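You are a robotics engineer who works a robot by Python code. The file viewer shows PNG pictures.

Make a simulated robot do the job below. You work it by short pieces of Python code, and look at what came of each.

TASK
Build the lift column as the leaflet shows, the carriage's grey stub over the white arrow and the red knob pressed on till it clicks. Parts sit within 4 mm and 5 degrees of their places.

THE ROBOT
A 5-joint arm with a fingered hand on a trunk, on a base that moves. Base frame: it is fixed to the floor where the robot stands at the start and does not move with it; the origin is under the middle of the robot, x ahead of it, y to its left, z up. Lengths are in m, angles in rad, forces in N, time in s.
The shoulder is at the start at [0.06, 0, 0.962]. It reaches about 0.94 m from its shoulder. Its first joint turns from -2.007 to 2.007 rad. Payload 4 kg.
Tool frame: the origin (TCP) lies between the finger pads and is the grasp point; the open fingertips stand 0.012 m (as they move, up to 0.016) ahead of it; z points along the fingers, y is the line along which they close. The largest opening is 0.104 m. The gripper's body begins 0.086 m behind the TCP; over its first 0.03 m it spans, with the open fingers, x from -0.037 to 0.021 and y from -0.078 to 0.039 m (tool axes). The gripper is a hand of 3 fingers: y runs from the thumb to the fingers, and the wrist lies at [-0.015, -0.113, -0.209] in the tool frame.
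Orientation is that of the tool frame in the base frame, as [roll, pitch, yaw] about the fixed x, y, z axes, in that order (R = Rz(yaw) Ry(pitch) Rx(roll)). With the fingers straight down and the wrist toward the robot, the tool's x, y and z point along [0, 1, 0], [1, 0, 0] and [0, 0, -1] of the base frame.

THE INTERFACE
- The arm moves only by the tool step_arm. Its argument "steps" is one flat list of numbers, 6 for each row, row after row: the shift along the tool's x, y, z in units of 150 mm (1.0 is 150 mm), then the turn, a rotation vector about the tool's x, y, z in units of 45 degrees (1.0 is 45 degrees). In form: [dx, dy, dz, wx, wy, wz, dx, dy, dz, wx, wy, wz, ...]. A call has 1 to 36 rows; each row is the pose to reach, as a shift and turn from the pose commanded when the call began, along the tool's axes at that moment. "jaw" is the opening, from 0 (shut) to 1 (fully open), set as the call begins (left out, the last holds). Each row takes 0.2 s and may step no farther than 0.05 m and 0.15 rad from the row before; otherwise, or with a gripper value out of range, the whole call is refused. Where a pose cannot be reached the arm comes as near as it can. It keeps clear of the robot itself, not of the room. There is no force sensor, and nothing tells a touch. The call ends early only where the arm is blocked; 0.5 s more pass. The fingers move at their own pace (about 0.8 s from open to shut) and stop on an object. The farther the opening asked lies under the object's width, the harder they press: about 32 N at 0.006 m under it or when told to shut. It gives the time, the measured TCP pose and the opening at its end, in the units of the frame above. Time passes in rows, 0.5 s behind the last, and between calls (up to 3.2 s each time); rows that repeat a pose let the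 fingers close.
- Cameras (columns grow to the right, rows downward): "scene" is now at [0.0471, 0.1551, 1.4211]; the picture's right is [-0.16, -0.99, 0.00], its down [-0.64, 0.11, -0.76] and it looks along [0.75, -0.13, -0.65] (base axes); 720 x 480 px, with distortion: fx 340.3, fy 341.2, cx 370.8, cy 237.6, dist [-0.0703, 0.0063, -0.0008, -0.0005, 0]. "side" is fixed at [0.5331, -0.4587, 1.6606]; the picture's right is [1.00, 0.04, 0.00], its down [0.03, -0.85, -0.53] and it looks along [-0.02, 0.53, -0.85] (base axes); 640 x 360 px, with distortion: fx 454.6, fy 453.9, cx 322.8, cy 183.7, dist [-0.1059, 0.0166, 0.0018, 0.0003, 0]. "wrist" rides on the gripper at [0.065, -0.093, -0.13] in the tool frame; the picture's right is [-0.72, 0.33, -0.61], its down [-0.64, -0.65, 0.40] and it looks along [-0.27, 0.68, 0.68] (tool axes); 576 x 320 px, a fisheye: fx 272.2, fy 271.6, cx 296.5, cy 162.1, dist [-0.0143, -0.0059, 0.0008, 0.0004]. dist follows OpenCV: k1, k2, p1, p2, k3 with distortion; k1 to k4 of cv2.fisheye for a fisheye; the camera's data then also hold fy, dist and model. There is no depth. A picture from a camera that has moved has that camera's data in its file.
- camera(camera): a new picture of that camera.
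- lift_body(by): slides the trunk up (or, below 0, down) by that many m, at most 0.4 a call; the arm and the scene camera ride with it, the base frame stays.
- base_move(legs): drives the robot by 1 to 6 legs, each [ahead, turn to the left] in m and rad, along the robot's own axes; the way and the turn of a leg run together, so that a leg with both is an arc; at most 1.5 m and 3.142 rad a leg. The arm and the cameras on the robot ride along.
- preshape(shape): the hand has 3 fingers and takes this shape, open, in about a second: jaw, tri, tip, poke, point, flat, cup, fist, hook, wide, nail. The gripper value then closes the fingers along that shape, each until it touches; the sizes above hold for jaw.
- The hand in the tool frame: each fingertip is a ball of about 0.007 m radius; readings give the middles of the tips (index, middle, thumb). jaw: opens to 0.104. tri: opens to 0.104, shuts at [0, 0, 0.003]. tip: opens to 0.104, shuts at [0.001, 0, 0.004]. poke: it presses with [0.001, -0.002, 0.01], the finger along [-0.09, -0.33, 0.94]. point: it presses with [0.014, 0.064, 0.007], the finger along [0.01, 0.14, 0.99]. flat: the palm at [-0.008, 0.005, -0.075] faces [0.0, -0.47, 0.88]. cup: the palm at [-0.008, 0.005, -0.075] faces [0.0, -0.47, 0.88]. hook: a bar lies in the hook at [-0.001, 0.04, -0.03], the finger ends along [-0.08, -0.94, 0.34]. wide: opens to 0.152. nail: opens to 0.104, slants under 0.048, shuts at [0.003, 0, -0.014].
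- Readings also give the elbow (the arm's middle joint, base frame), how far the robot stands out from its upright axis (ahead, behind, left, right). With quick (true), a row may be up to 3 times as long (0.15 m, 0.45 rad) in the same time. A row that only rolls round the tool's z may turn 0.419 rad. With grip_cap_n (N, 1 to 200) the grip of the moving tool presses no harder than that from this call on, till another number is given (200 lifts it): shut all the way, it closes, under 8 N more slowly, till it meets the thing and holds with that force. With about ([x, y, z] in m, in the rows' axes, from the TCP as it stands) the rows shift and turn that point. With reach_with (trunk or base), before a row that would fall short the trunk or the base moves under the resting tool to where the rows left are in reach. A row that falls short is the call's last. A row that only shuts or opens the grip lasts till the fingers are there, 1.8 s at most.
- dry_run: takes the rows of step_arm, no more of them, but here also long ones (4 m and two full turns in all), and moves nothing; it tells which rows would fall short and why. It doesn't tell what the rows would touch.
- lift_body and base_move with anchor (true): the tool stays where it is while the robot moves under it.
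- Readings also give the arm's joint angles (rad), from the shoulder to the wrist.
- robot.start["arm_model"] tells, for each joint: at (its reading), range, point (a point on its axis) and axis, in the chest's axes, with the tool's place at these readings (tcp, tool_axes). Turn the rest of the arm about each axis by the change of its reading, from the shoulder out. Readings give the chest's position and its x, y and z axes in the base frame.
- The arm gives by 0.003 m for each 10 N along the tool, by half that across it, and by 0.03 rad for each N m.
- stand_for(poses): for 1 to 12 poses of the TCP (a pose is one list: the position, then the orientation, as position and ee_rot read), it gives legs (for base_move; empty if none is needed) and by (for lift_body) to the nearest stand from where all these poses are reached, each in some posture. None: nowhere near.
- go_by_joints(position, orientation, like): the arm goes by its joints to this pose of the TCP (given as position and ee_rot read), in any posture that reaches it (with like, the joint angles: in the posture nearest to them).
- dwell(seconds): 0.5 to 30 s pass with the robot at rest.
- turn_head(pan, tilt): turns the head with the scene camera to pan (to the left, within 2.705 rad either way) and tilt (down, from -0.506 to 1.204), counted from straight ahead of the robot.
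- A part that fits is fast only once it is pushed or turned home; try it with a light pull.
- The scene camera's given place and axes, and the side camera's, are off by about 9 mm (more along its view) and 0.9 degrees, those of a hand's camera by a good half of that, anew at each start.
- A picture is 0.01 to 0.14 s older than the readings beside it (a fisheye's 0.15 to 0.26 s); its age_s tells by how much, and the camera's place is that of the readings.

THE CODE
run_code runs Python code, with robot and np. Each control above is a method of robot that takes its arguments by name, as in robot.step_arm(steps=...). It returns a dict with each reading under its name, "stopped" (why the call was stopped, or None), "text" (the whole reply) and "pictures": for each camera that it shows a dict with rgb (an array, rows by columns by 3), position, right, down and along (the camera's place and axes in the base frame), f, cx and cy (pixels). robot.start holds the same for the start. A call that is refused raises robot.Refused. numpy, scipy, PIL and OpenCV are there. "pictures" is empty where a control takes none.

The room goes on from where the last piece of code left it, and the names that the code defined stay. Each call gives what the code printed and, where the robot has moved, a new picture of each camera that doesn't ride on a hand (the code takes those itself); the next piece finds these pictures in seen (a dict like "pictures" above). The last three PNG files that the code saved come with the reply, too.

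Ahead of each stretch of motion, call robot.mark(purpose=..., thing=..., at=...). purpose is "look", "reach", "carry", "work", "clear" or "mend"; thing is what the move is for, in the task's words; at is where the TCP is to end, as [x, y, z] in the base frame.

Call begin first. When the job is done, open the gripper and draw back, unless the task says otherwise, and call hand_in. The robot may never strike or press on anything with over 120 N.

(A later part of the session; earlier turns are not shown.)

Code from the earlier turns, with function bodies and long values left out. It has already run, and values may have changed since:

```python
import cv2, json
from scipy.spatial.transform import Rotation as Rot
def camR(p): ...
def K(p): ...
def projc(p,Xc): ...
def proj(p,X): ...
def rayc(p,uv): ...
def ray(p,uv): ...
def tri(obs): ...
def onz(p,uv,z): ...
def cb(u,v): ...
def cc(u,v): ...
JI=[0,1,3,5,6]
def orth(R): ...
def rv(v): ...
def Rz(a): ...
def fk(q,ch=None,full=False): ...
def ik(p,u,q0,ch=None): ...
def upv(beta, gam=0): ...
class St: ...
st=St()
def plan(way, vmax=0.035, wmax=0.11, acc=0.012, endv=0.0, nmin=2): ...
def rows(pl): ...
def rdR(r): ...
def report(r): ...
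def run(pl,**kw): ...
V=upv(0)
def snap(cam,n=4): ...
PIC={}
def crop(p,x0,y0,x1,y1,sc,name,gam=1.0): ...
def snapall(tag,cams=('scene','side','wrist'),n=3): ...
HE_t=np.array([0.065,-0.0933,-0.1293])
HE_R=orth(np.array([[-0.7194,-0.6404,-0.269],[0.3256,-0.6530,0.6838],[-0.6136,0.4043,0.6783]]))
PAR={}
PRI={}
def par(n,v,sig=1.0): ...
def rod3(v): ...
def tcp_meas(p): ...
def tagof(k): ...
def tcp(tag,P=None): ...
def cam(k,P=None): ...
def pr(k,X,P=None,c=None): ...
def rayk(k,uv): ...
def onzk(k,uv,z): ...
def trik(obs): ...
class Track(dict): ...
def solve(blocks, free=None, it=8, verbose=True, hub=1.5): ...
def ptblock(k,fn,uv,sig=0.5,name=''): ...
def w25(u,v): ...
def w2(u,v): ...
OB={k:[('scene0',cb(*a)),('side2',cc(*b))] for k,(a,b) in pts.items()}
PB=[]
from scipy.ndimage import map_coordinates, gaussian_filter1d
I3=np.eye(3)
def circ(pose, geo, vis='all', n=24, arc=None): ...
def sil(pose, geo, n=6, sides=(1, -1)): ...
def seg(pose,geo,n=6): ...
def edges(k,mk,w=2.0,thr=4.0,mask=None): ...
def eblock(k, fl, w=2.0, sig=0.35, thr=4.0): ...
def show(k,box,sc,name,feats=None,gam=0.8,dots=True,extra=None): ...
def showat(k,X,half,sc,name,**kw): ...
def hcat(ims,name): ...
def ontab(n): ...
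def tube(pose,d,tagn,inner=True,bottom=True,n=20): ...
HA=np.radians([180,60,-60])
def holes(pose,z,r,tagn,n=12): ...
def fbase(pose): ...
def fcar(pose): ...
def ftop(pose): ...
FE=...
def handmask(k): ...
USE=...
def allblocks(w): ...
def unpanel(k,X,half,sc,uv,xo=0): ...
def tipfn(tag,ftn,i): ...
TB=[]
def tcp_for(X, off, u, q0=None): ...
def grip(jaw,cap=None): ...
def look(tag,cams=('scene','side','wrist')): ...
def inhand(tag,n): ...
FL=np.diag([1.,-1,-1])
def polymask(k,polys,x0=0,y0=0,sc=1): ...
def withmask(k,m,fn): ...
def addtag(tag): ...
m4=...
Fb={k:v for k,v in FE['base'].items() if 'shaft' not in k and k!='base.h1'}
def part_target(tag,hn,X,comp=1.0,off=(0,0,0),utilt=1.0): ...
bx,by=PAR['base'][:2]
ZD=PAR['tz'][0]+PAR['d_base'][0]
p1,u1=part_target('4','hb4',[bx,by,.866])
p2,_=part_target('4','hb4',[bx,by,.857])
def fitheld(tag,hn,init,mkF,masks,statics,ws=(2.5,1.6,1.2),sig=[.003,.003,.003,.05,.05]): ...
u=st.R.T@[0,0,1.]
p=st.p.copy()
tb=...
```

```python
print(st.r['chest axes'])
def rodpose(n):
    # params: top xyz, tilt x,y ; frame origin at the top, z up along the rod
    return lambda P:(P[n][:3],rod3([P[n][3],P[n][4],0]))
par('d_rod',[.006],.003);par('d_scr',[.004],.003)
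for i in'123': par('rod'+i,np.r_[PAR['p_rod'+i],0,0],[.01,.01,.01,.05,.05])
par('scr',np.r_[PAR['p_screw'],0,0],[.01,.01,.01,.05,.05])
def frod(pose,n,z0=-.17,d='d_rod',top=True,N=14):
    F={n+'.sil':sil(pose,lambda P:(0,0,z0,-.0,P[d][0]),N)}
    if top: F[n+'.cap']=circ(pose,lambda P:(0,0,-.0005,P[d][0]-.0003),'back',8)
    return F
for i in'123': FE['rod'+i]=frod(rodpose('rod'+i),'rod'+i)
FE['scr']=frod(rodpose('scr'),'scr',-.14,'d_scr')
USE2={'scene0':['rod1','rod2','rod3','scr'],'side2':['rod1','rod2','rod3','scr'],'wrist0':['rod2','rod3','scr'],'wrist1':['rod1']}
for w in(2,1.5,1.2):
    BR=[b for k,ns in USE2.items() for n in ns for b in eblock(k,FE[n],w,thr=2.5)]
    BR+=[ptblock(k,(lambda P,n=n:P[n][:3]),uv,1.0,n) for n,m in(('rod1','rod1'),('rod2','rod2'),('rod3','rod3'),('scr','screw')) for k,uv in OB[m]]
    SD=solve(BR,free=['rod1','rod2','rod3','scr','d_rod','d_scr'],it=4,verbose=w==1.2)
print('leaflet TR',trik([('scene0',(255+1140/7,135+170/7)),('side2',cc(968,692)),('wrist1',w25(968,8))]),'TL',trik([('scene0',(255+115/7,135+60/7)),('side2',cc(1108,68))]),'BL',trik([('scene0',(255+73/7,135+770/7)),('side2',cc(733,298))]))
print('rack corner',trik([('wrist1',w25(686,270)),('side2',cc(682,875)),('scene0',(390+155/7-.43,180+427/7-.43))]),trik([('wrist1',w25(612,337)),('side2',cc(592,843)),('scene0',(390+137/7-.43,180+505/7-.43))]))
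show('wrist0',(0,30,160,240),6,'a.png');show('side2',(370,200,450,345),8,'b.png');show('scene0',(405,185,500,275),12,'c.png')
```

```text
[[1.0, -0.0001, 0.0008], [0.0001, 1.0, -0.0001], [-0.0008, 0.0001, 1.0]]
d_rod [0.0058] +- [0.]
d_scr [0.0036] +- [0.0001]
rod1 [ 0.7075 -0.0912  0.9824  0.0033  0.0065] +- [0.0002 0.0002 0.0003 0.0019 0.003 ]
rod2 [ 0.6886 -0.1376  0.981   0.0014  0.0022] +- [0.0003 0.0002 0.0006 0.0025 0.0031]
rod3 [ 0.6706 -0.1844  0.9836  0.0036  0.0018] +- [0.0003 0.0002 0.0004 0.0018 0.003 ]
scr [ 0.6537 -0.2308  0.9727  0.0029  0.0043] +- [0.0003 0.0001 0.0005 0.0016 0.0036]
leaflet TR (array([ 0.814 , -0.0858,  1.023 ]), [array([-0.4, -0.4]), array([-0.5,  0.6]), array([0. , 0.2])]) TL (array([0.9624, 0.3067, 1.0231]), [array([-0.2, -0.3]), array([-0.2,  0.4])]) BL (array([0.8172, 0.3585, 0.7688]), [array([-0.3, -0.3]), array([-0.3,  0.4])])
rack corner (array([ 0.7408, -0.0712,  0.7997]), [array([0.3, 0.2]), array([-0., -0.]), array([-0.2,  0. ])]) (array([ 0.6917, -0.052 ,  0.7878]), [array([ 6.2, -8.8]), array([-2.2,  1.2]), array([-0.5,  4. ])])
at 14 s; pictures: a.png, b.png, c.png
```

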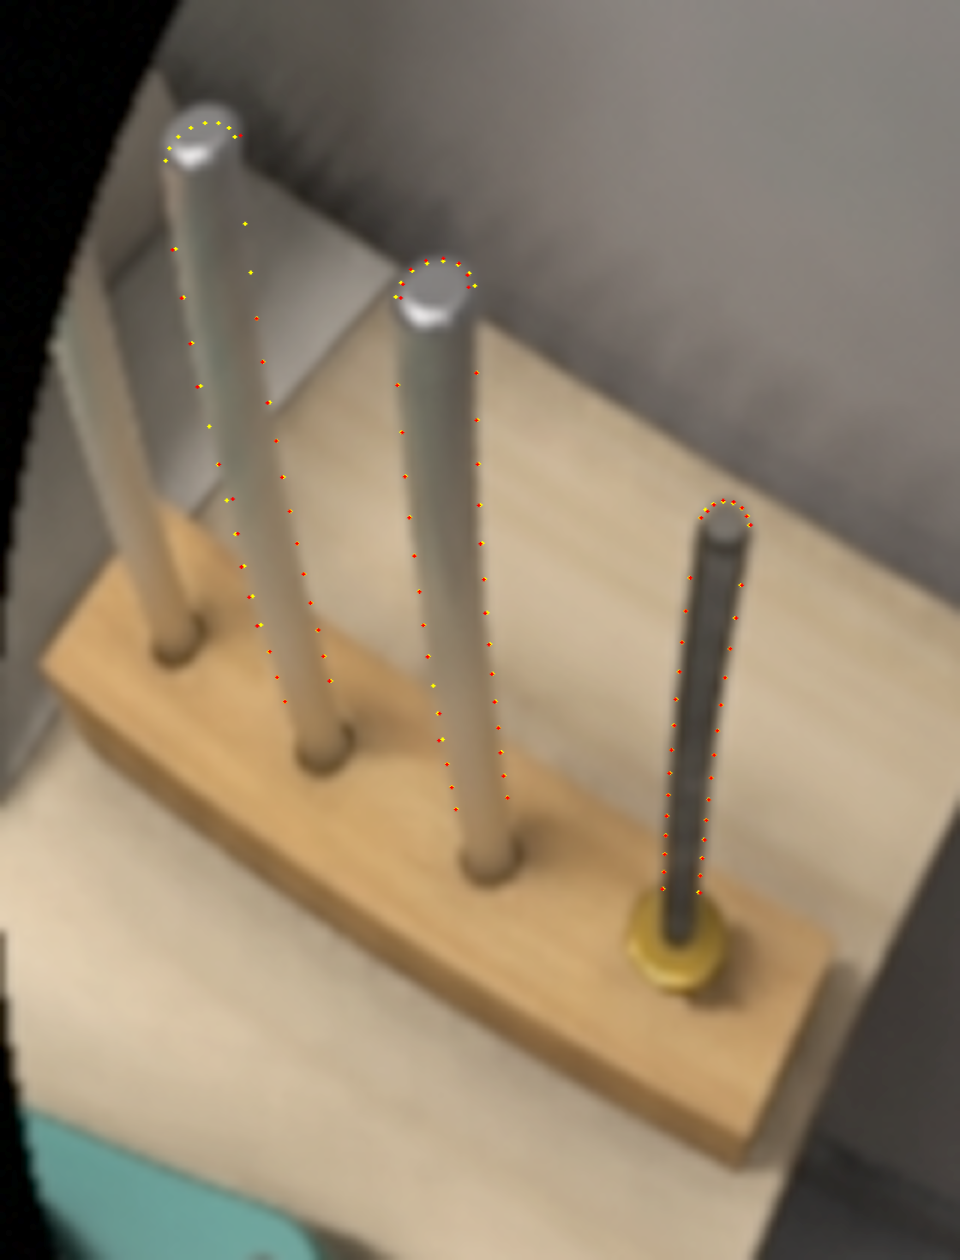

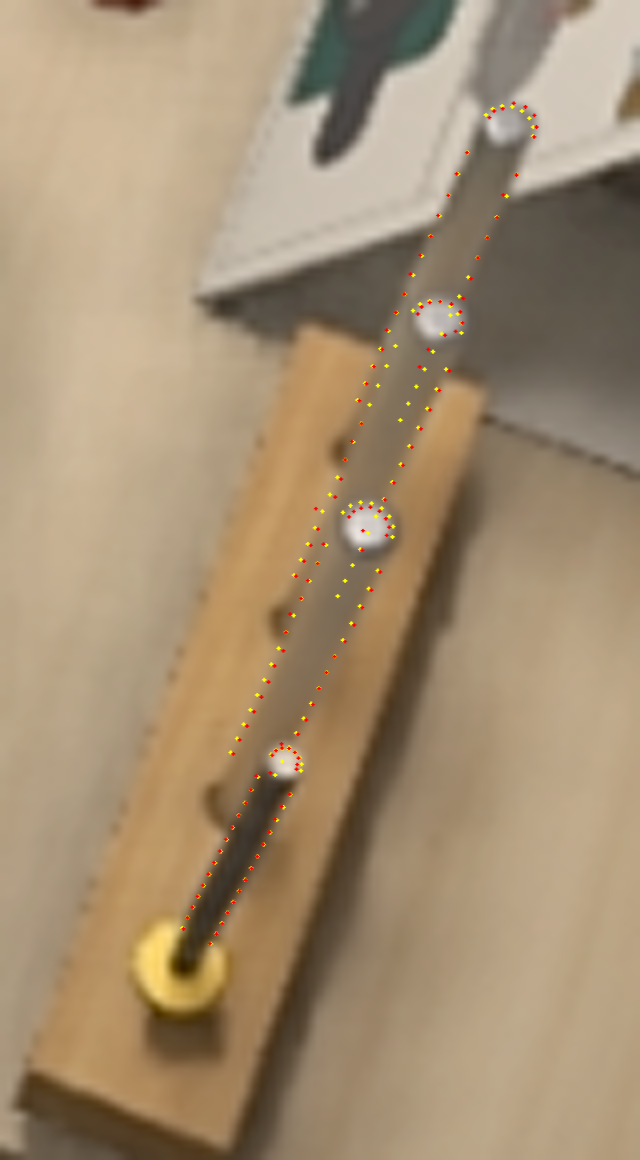

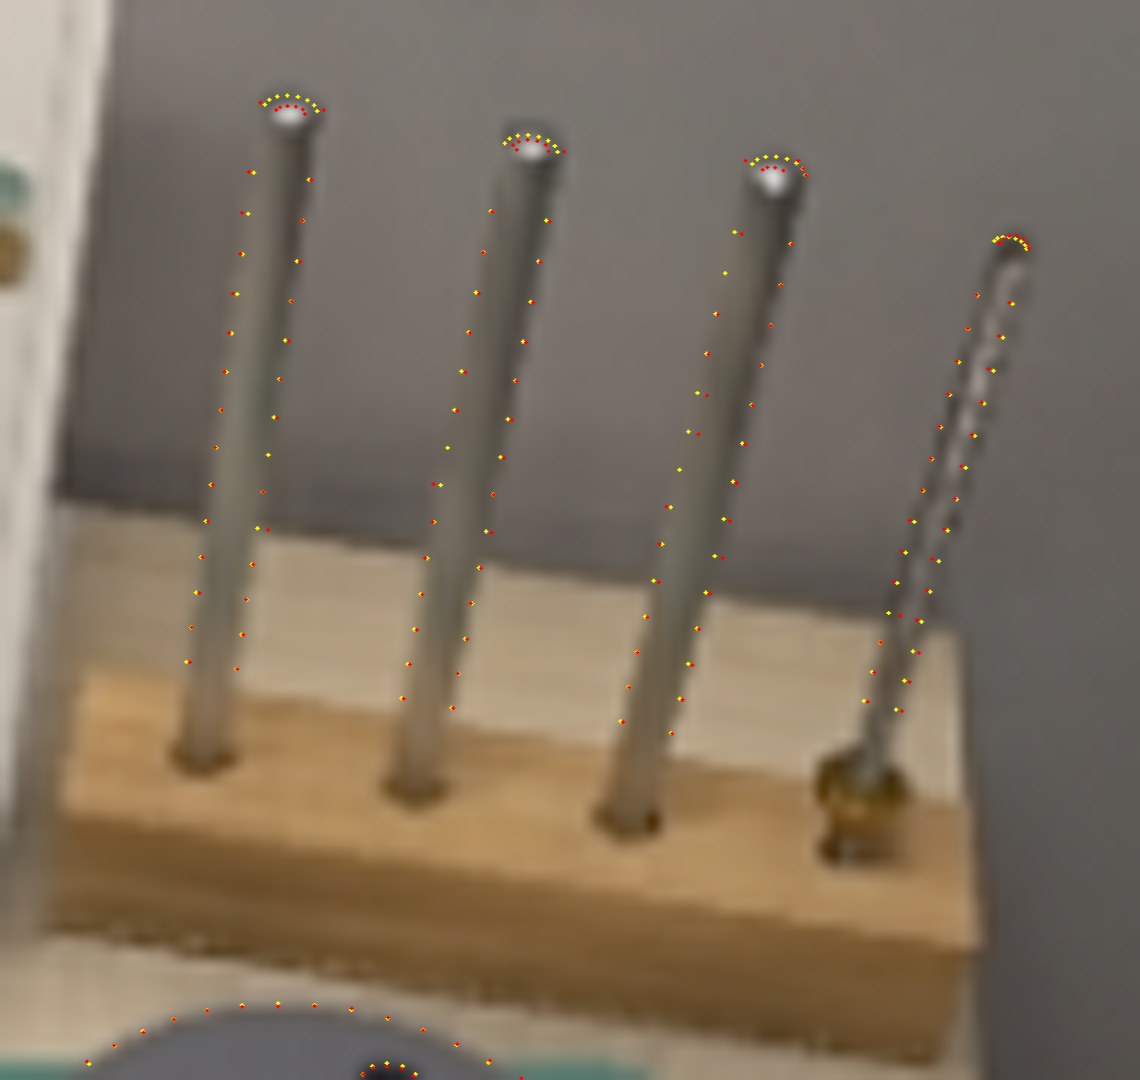

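```python
def tcp_meas(p):
    if 'tm' not in p:
        rd=p['rd']; q=np.array(rd['joint angles'])[JI]
        C=orth(np.array(rd['chest axes']).T); P2,R2=fk(q,[np.zeros(3),0.]); P2=C@P2+rd['chest position'];R2=C@R2
        Ps=[np.array(rd['position']),P2,P2];Rs=[rdR(rd),R2,R2]
        if p['cam']=='wrist':
            R3=camR(p)@HE_R.T; P3=p['position']-R3@HE_t; Ps+=[P3,P3];Rs+=[R3,R3]
        p['tm']=(np.mean(Ps,0),orth(np.mean(Rs,0)))
    return p['tm']
def hold(n=1): return [(st.q,st.p,st.R)]*n
g=tcp_for([*PAR['rod2'][:2],0.972],[-.003,-.001,0],V)
robot.mark(purpose='clear',thing='blue coupler',at=list(st.p+[0,0,.05]))
pl=hold(1)+plan([(st.p+[0,0,.05],V),([.585,-.09,1.0],V),(g+[-.035,.01,.055],V),(g+[0,0,.035],V)])
robot.mark(purpose='reach',thing='middle rod',at=list(g))
run(pl,jaw=0.36)
look(8)
show('wrist8',(0,0,576,320),2.5,'a.png',{**FE['rod1'],**FE['rod2'],**FE['rod3']})
FE['blue2']=tube(lambda P:(P['blue2'],I3),'d_blue','blue2');par('blue2',[bx,by,.848],.003)
hcat([showat(k,[bx,by,.87],20,16,None,feats=FE['blue2']) for k in('side8','scene8')],'b.png')
```

```text
t 17.7 stopped None cmd [ 0.6903 -0.1349  1.007 ] read-cmd [ 0.0001 -0.001  -0.0008] fk-cmd [ 0.0002  0.     -0.0026]
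   rot read-cmd [-0.0026  0.0022  0.0046] fk-cmd [-0.0017  0.0058  0.0044] w 0.0387 chest [0.0003, 0.0002, 0.9616] [-0.0013, 0.0, 0.003]
   tips [[0.0065, 0.0266, 0.0041], [-0.0116, 0.0255, 0.0033], [-0.0001, -0.027, 0.0031]]
at 18 s; pictures: scene, side, a.png, b.png
```

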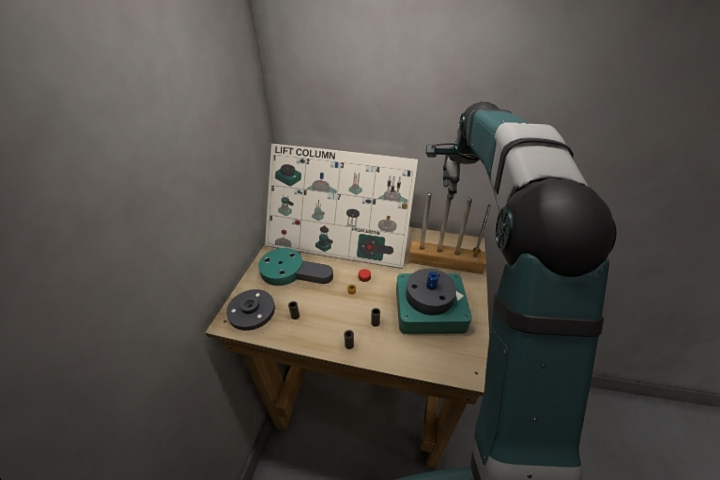

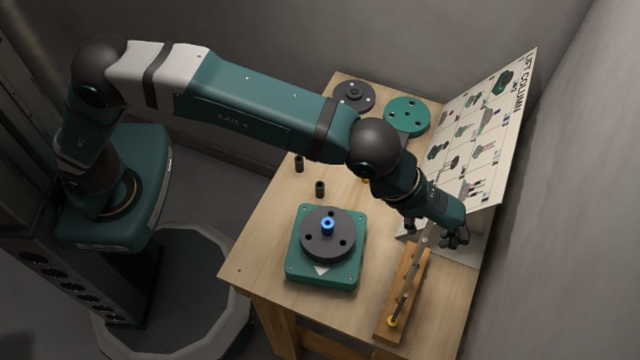

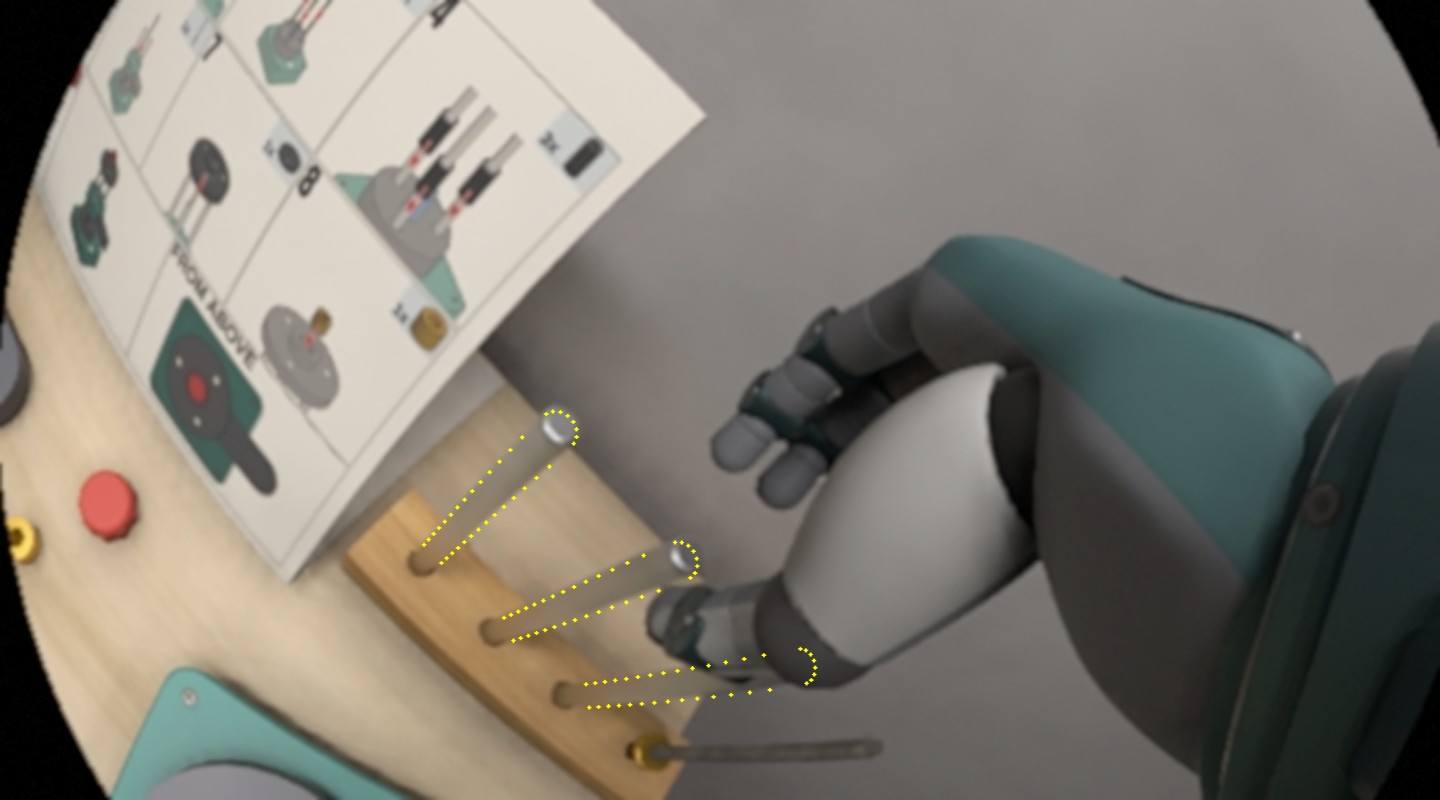

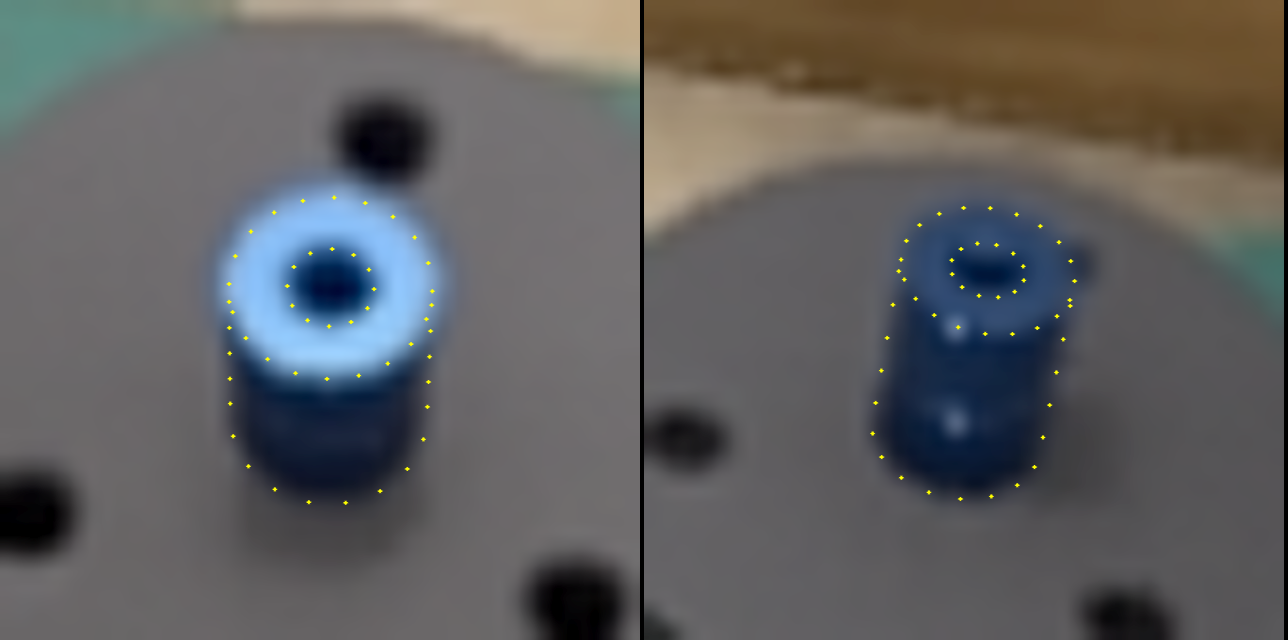

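```python
GAM=2.2
def edges(k,mk,w=2.0,thr=4.0,mask=None):
    f=mk(k);c=cam(k);p=PIC[k];im=p['avg']
    X=f(PAR,c[0]); uv=pr(k,X,c=c);tg=pr(k,f(PAR,c[0],1),c=c)-uv;tg/=np.linalg.norm(tg,axis=1)[:,None]+1e-12;nr=np.c_[tg[:,1],-tg[:,0]]
    ss=np.arange(-w-1.5,w+1.51,0.25);E=uv.copy();ok=np.zeros(len(uv),bool);H,W=im.shape[:2]
    if p.get('splg')!=GAM:
        from scipy.ndimage import spline_filter
        p['spl']=[spline_filter((im[:,:,ch]/255.)**GAM) for ch in range(3)];p['splg']=GAM
    for i in range(len(uv)):
        if not(4<uv[i,0]<W-5 and 4<uv[i,1]<H-5) or ((X[i]-c[0])@c[1])[2]<0.01: continue
        if p['cam']=='wrist' and np.hypot(uv[i,0]-296.5,uv[i,1]-162)>283: continue
        m=p.get('mask')
        if m is not None and m[int(uv[i,1]+.5),int(uv[i,0]+.5)]: continue
        pp=uv[i]+ss[:,None]*nr[i]
        pf=np.mean([[map_coordinates(p['spl'][ch],[pp[:,1]+o*tg[i,1],pp[:,0]+o*tg[i,0]],order=3,prefilter=False,mode='nearest') for ch in range(3)] for o in(-.6,0,.6)],axis=0)
        sc=255/(GAM*max(pf.mean(),1e-3)**(1-1/GAM))
        g=np.linalg.norm(gaussian_filter1d(pf,1.5,axis=1,order=1,mode='nearest'),axis=0)*4/1.73*sc
        js=[j for j in range(1,len(ss)-1) if g[j]>g[j-1] and g[j]>=g[j+1] and abs(ss[j])<=w and g[j]>thr]
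        if not js: continue
        j=max(js,key=lambda j:g[j]*np.exp(-.5*(ss[j]/w)**2*2))
        d=.5*(g[j-1]-g[j+1])/(g[j-1]-2*g[j]+g[j+1]);E[i]=uv[i]+(ss[j]+.25*d)*nr[i];ok[i]=True
    return f,uv,nr,E,ok
for k,p in PIC.items(): p.pop('tm',None)
FE['baseB']=Fb
FE['base']={k:v for k,v in FE['base'].items() if 'shaft' not in k}
USE.update({'wrist3':['sp2'],'wrist4':['baseB'],'wrist6':['baseB'],'wrist8':['rod1','rod2','rod3','scr','knob'],'side8':['blue2'],'scene8':['blue2']})
USE['scene0']+=['rod1','rod2','rod3','scr'];USE['side2']+=['scr'];USE['wrist0']=['rod2','rod3','scr'];USE['wrist1']+=['rod1']
for n in('rod1','rod2','rod3'): PAR[n][2]=.984
def allblocks(w):
    B=[]
    for k,ns in USE.items():
        for n in ns:
            fl=FE[n]
            if n=='car' and k=='side2': fl={a:b for a,b in fl.items() if a!='car.bot'}
            if k.startswith('scene'): fl={a:b for a,b in fl.items() if not a.endswith('.cap')}
            B+=eblock(k,fl,w,thr=3)
    return B
PB2=[b for b in PB if b[0].split(':')[1] in('bs1','bs2','bs3','bs4','leafBR','flange')]
PB2.append(('bsz',lambda P:np.array([P['p_bs%d'%i][2]-P['tz'][0]-P['d_base'][3] for i in(1,2,3,4)])/.001))
PB2+=[ptblock('wrist8',lambda P:P['p_bs1'],w25(189,698),.5),ptblock('wrist8',lambda P:P['p_leafBR'],w25(290,582),.7),ptblock('wrist4',lambda P:P['p_bs1'],(150+336/5-.4,100+259/5-.4),.5)]
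PB2+=[ptblock('side2',(lambda P,n=n:P[n][:3]),OB[m][1][1],.6,n) for n,m in(('rod1','rod1'),('rod2','rod2'),('rod3','rod3'),('scr','screw'))]
sav={k:v.copy() for k,v in PAR.items()}
for GAM in(1.0,2.2):
    for k in sav: PAR[k][:]=sav[k]
    for w in(2,1.3):
        B=allblocks(w);SD=solve(B+PB2+TB,it=4,verbose=False)
    r=np.concatenate([f(PAR) for n,f in B]);print(GAM,len(r),np.median(np.abs(r)),np.sqrt(np.mean(np.minimum(r**2,9))))
    for n in SD:
        if not n.startswith('p_') and not n.startswith('ft'): print('  ',n,PAR[n])
```

```text
1.0 2740 0.3602074335097282 0.8268702290278772
   he [-0.0035  0.0003 -0.0036 -0.0069 -0.0168  0.0029]
   scene [-0.0025 -0.0059 -0.0392 -0.0066 -0.008  -0.0176]
   side [-0.0009 -0.0029 -0.0123 -0.0016 -0.0001 -0.0007]
   tcp0 [ 0.0001  0.0002 -0.0001 -0.0007 -0.0006 -0.0008]
   tcp1 [-0.0002 -0.0005  0.0002  0.0031  0.0023 -0.0023]
   tcp2 [-0.0003 -0.0001  0.0002 -0.0008 -0.0015  0.0016]
   tz [0.7609]
   pcr [0.0401]
   blue [0.4977 0.1277]
   d_blue [0.0123 0.035  0.0052]
   sp1 [0.5501 0.2664]
   sp2 [0.4508 0.1426]
   sp3 [0.5027 0.0739]
   d_sp [0.0107 0.0443 0.0073]
   brass [0.6101 0.1201]
   d_brass [0.011  0.014  0.0043]
   knob [0.6556 0.0802]
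   d_knob [0.0165 0.0151]
   base [ 0.5247 -0.0612 -1.71  ]
   d_base [0.0865 0.0579 0.0062 0.0529 0.102  0.004  0.0625 0.075 ]
   car [ 0.7155  0.3062 -1.9409]
   d_car [0.0597 0.0282 0.0057 0.005  0.0247 0.1252 0.024  0.004 ]
   top [ 0.5804  0.3759 -1.4117]
   d_top [0.0579 0.0149 0.0051 0.0217 0.0286 0.0116]
   tcp3 [ 0.0005 -0.0004 -0.001   0.0001 -0.0014  0.0001]
   tcp4 [ 0.0005  0.001   0.0008  0.0011  0.0015 -0.    ]
   tcp6 [-0.0003 -0.      0.0007 -0.0002  0.0012  0.0003]
   d_rod [0.0059]
   d_scr [0.0037]
   rod1 [ 0.708  -0.0912  0.9828 -0.0029 -0.0073]
   rod2 [ 0.6892 -0.1377  0.9837  0.0007 -0.0008]
   rod3 [ 0.6711 -0.1848  0.9843  0.0042  0.0006]
   scr [ 0.6533 -0.2312  0.9743  0.0029  0.002 ]
   tcp8 [-0.0004 -0.0003 -0.0004 -0.0004 -0.0006  0.001 ]
   blue2 [ 0.5244 -0.061   0.8486]
2.2 2721 0.3320540637738623 0.8287726541890171
   he [-0.0035 -0.0001 -0.0032 -0.0041 -0.0144  0.0031]
   scene [-0.0022 -0.0041 -0.0394 -0.0042 -0.0084 -0.018 ]
   side [-0.002  -0.0032 -0.0122 -0.0021  0.0014 -0.0018]
   tcp0 [ 0.0001  0.     -0.      0.0004 -0.0007 -0.0004]
   tcp1 [-0.0002 -0.0005 -0.0002  0.004   0.0031 -0.0026]
   tcp2 [-0.0001 -0.0001 -0.0001 -0.0022 -0.0001  0.0019]
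   tz [0.7596]
   pcr [0.0401]
   blue [0.4982 0.1276]
   d_blue [0.0125 0.0362 0.0057]
   sp1 [0.5506 0.2665]
   sp2 [0.4513 0.1426]
   sp3 [0.5032 0.0738]
   d_sp [0.0109 0.0452 0.0076]
   brass [0.6109 0.1201]
   d_brass [0.0112 0.015  0.0048]
   knob [0.6558 0.0801]
   d_knob [0.0165 0.0175]
   base [ 0.5251 -0.0613 -1.7131]
   d_base [0.0882 0.0578 0.0074 0.0527 0.102  0.004  0.0625 0.075 ]
   car [ 0.716   0.3065 -1.9404]
   d_car [0.0598 0.0296 0.0067 0.006  0.0247 0.1255 0.0258 0.004 ]
   top [ 0.5807  0.3759 -1.4112]
   d_top [0.058  0.0163 0.0045 0.0214 0.0297 0.0119]
   tcp3 [ 0.0003 -0.0002  0.0001 -0.0006 -0.0012  0.    ]
   tcp4 [ 0.0005  0.001   0.0001 -0.0003 -0.0009  0.0003]
   tcp6 [-0.0001 -0.0002 -0.0001 -0.0002 -0.0008  0.0014]
   d_rod [0.006]
   d_scr [0.0039]
   rod1 [ 0.7075 -0.0912  0.9831 -0.0061 -0.0213]
   rod2 [ 0.6893 -0.1379  0.9835  0.0006 -0.0052]
   rod3 [ 0.6712 -0.185   0.9838  0.0036 -0.0034]
   scr [ 0.6534 -0.2315  0.9742  0.0022 -0.0004]
   tcp8 [-0.0005 -0.0003 -0.      0.0002 -0.0002 -0.0005]
   blue2 [ 0.5248 -0.0612  0.8474]
at 18 s; pictures: none, as the robot has not moved
```

```python
g=tcp_for([*PAR['rod2'][:2],0.972],[-.003,-.001,0],V)
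run(plan([(g,V)],vmax=.02,acc=.01))
grip(0,20)
look(9)
show('wrist9',(150,130,370,310),6,'a.png',FE['rod2'])
hcat([showat(k,g-[0,0,.03],40,8,None,feats=FE['rod2']) for k in('side9','scene9')],'b.png')
```

```text
t 18.8 stopped None cmd [ 0.691  -0.1353  0.972 ] read-cmd [ 0.0005 -0.0003 -0.0009] fk-cmd [ 0.0001  0.0003 -0.0017]
   rot read-cmd [-0.003   0.0003  0.0049] fk-cmd [-0.0008  0.0045  0.0031] w 0.0387 chest [0.0004, 0.0002, 0.9616] [-0.0013, 0.0, 0.003]
   tips [[0.0065, 0.0266, 0.0041], [-0.0116, 0.0255, 0.0033], [-0.0001, -0.027, 0.0031]]
t 20.7 stopped None cmd [ 0.691  -0.1353  0.972 ] read-cmd [ 0.0003 -0.0002 -0.001 ] fk-cmd [ 0.0001  0.0002 -0.0017]
   rot read-cmd [-0.0026  0.0022  0.0049] fk-cmd [-0.002   0.0048  0.0047] w 0.0049 chest [0.0004, 0.0002, 0.9616] [-0.0013, 0.0, 0.003]
   tips [[0.006, 0.0032, 0.0033], [-0.0115, 0.0095, 0.0035], [0.0001, -0.0103, 0.0013]]
at 21 s; pictures: scene, side, a.png, b.png
```

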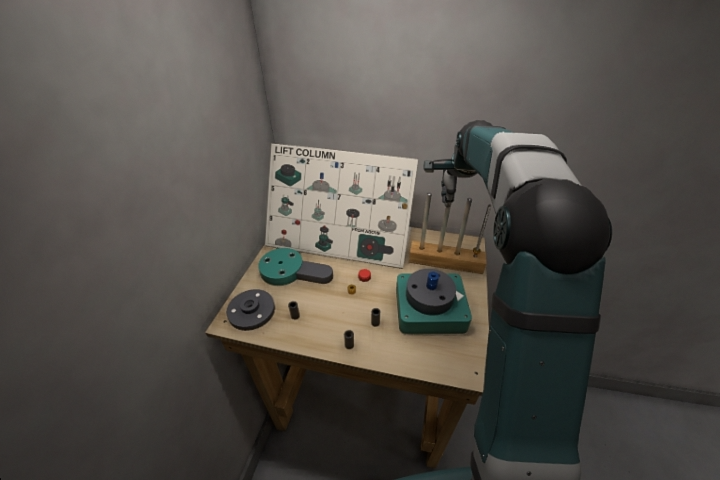

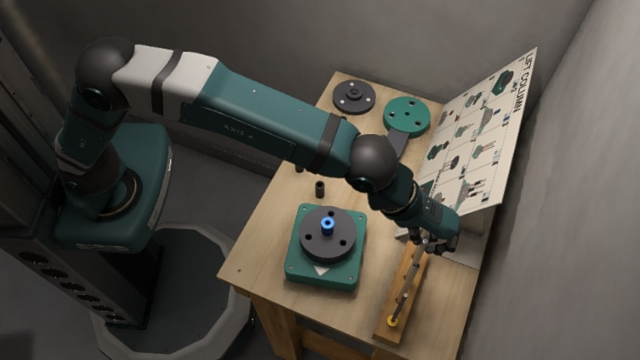

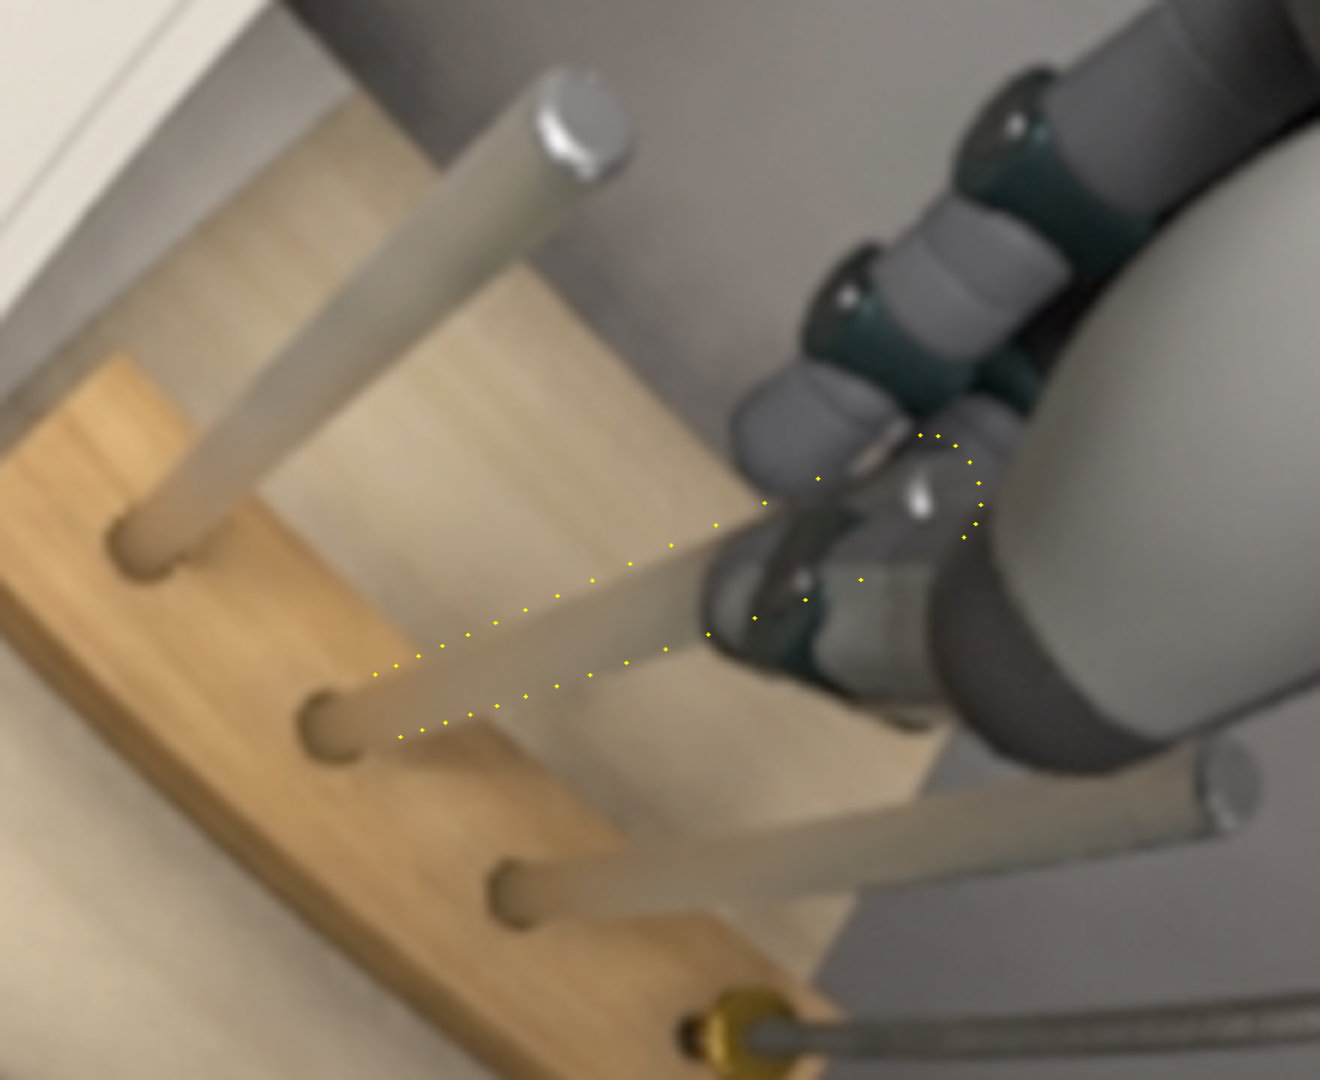

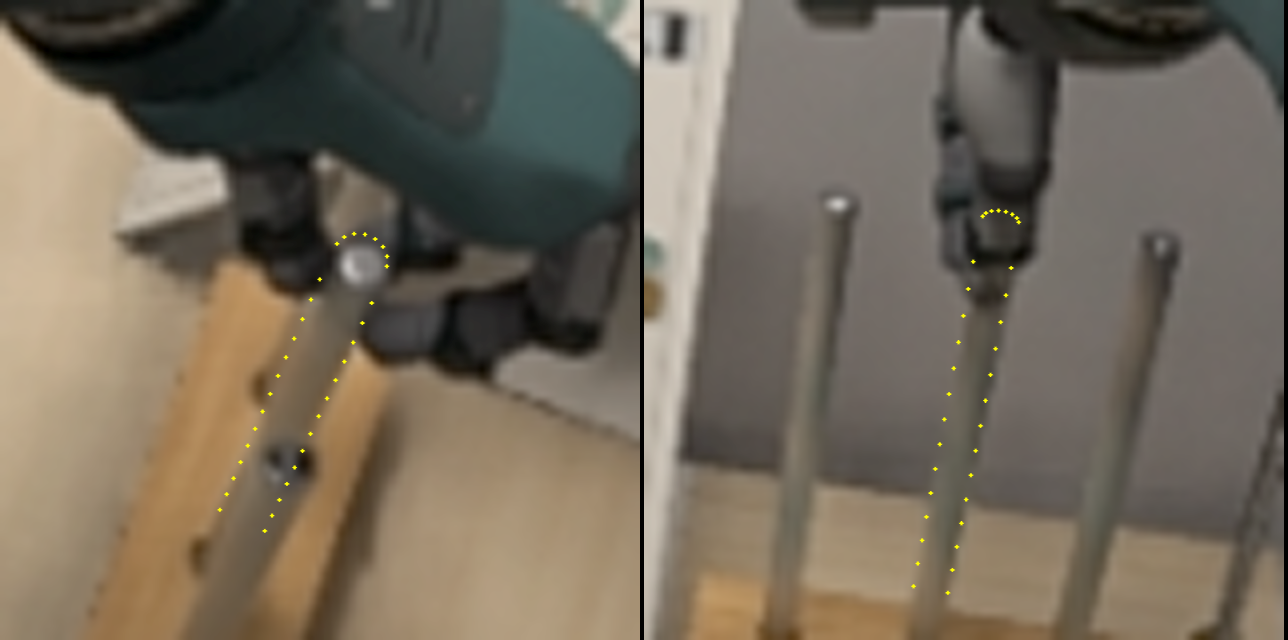

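```python
robot.mark(purpose='carry',thing='middle rod',at=[0.556,-0.084,1.03])
run(plan([(g+[0,0,.028],V)],vmax=.015,acc=.008))
look(10)
hcat([show(k,(190,150,340,290),5,None,{}) for k in('wrist9','wrist10')],'a.png')
```

```text
t 21.9 stopped None cmd [ 0.691  -0.1353  1.    ] read-cmd [-0.0003 -0.0005 -0.0008] fk-cmd [ 0.0003  0.0002 -0.0008]
   rot read-cmd [-0.003   0.0003  0.0049] fk-cmd [-0.002   0.0048  0.0047] w 0.0012 chest [0.0005, 0.0002, 0.9616] [-0.0013, 0.0, 0.003]
   tips [[0.0054, -0.0018, 0.0022], [-0.0118, 0.0115, 0.0051], [-0.0004, -0.0073, 0.0018]]
at 22 s; pictures: scene, side, a.png
```

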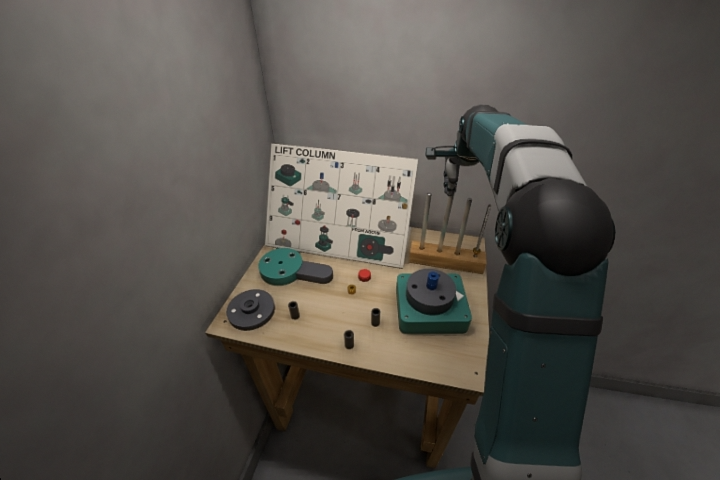

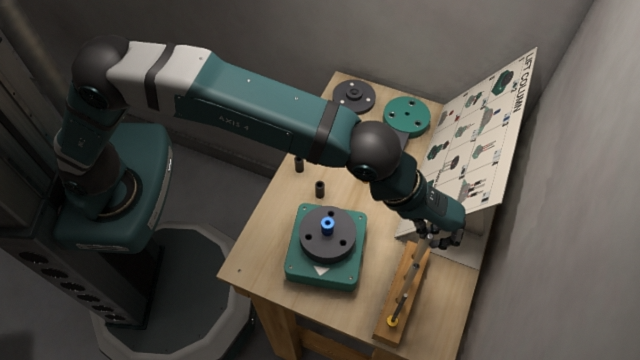

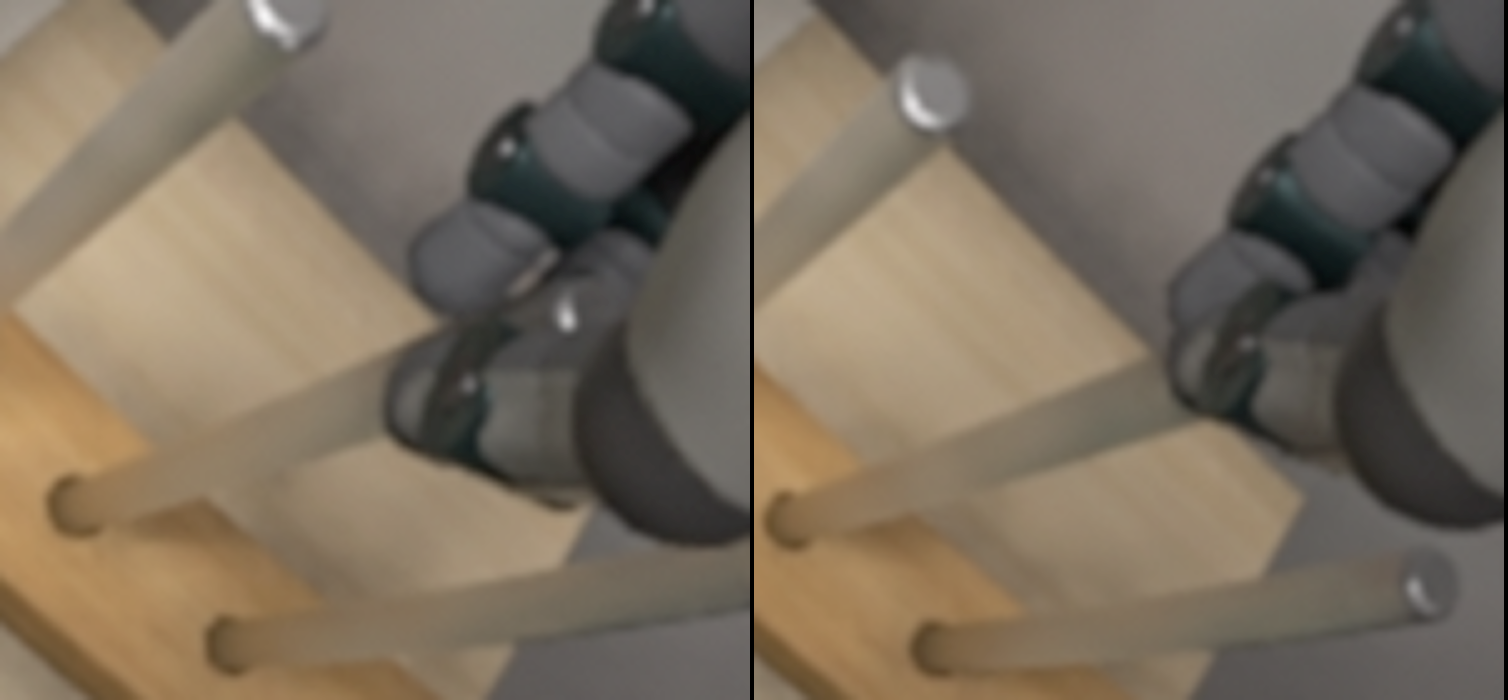

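```python
st.r=robot.dwell(seconds=2);report(st.r)
look(11)
a=PIC['wrist10']['avg'];b=PIC['wrist11']['avg']
d=np.clip(128+4*(b-a),0,255).astype(np.uint8)
hcat([show('wrist11',(190,150,340,290),5,None,{}),cv2.resize(d[150:290,190:340],None,fx=5,fy=5)],'a.png')
```

```text
t 23.9 stopped None cmd [ 0.691  -0.1353  1.    ] read-cmd [-0.0003 -0.0005 -0.0009] fk-cmd [ 0.0004 -0.0012 -0.0005]
   rot read-cmd [-0.003   0.0003  0.0049] fk-cmd [-0.0024  0.0029  0.0027] w 0.0008 chest [0.0005, 0.0002, 0.9616] [-0.0013, 0.0, 0.003]
   tips [[0.005, -0.0022, 0.0016], [-0.0118, 0.0115, 0.0051], [-0.0004, -0.0073, 0.0018]]
at 24 s; pictures: scene, side, a.png
```

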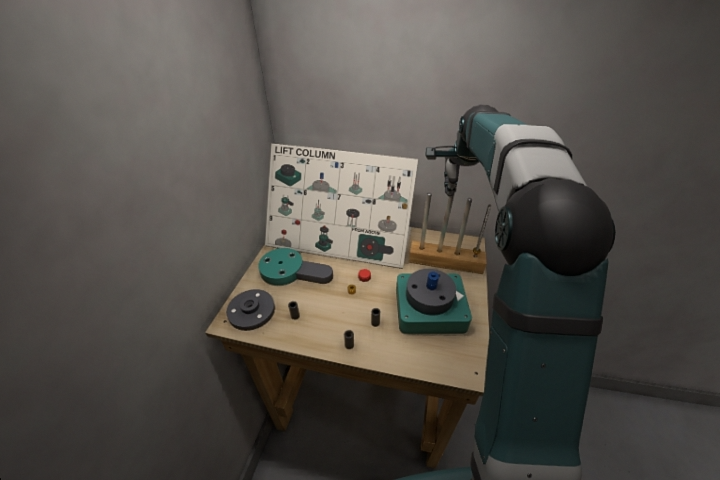

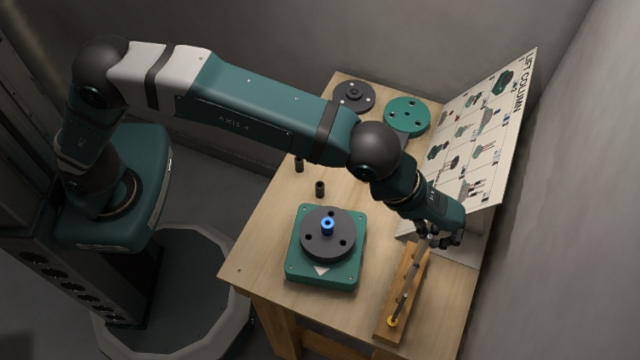

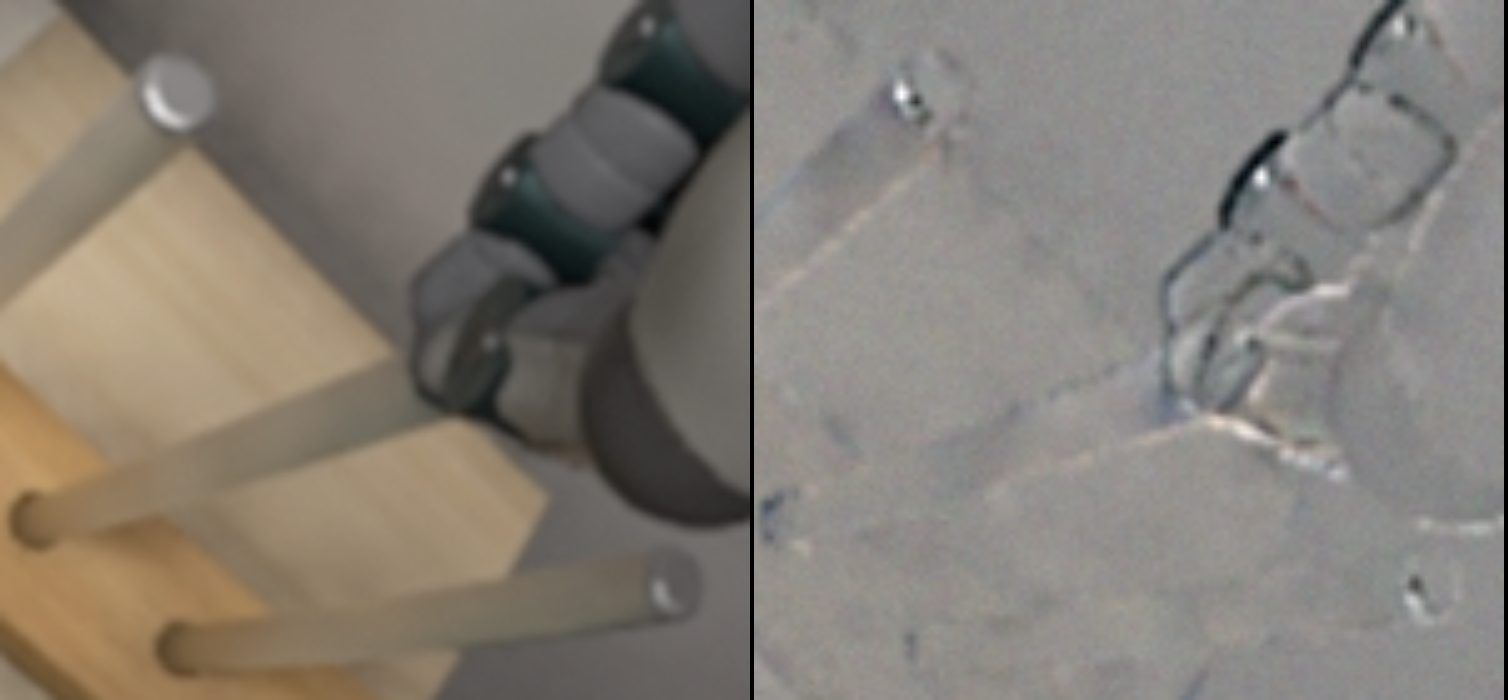

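```python
def hole(i):
    a=PAR['base'][2]+HA[i];return PAR['base'][:2]+PAR['pcr'][0]*np.array([np.cos(a),np.sin(a)])
ZD=PAR['tz'][0]+PAR['d_base'][0]
h=tcp_for([*hole(1),1.075],[-.004,0,0],V);print(hole(0),hole(1),hole(2),h)
run(plan([(st.p+[0,0,.035],V),([.65,-.12,1.08],V),(h+[.02,-.008,.008],V),(h,V)],vmax=.028,acc=.008))
look(12)
par('Lrod',.22,.004)
def heldrod(tag,n):
    # frame origin at the rod's top
    return inhand(tag,n)
def frodh(pose,n='hr',z1=-.03):
    return {n+'.sil':sil(pose,lambda P:(0,0,-P['Lrod'][0]-.008,z1,P['d_rod'][0]),22),n+'.end':circ(pose,lambda P:(0,0,-P['Lrod'][0]+.001,P['d_rod'][0]),'front',7)}
par('hr12',[-.006,.002,-.012,0,0],[.002,.002,.002,.05,.05])
F=frodh(heldrod('12','hr12'))
show('wrist12',(140,150,340,310),6,'a.png',{**F,**FE['base']})
hcat([show('side12',(300,180,380,270),9,None,F),show('scene12',(405,170,475,310),7,None,F)],'b.png')
```

```text
[ 0.5307 -0.0217] [ 0.5566 -0.0861] [ 0.4879 -0.0762] [ 0.5573 -0.0821  1.075 ]
t 26.6 stopped None cmd [ 0.5573 -0.0821  1.075 ] read-cmd [-0.0004 -0.0004  0.0009] fk-cmd [-0.0007  0.0001 -0.0002]
   rot read-cmd [ 0.0015 -0.0029 -0.002 ] fk-cmd [ 0.0016 -0.0011 -0.0026] w 0.0008 chest [0.0005, 0.0002, 0.9616] [-0.0013, 0.0, 0.003]
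   tips [[0.005, -0.0022, 0.0016], [-0.0118, 0.0115, 0.0051], [-0.0004, -0.0073, 0.0018]]
at 27 s; pictures: scene, side, a.png, b.png
```

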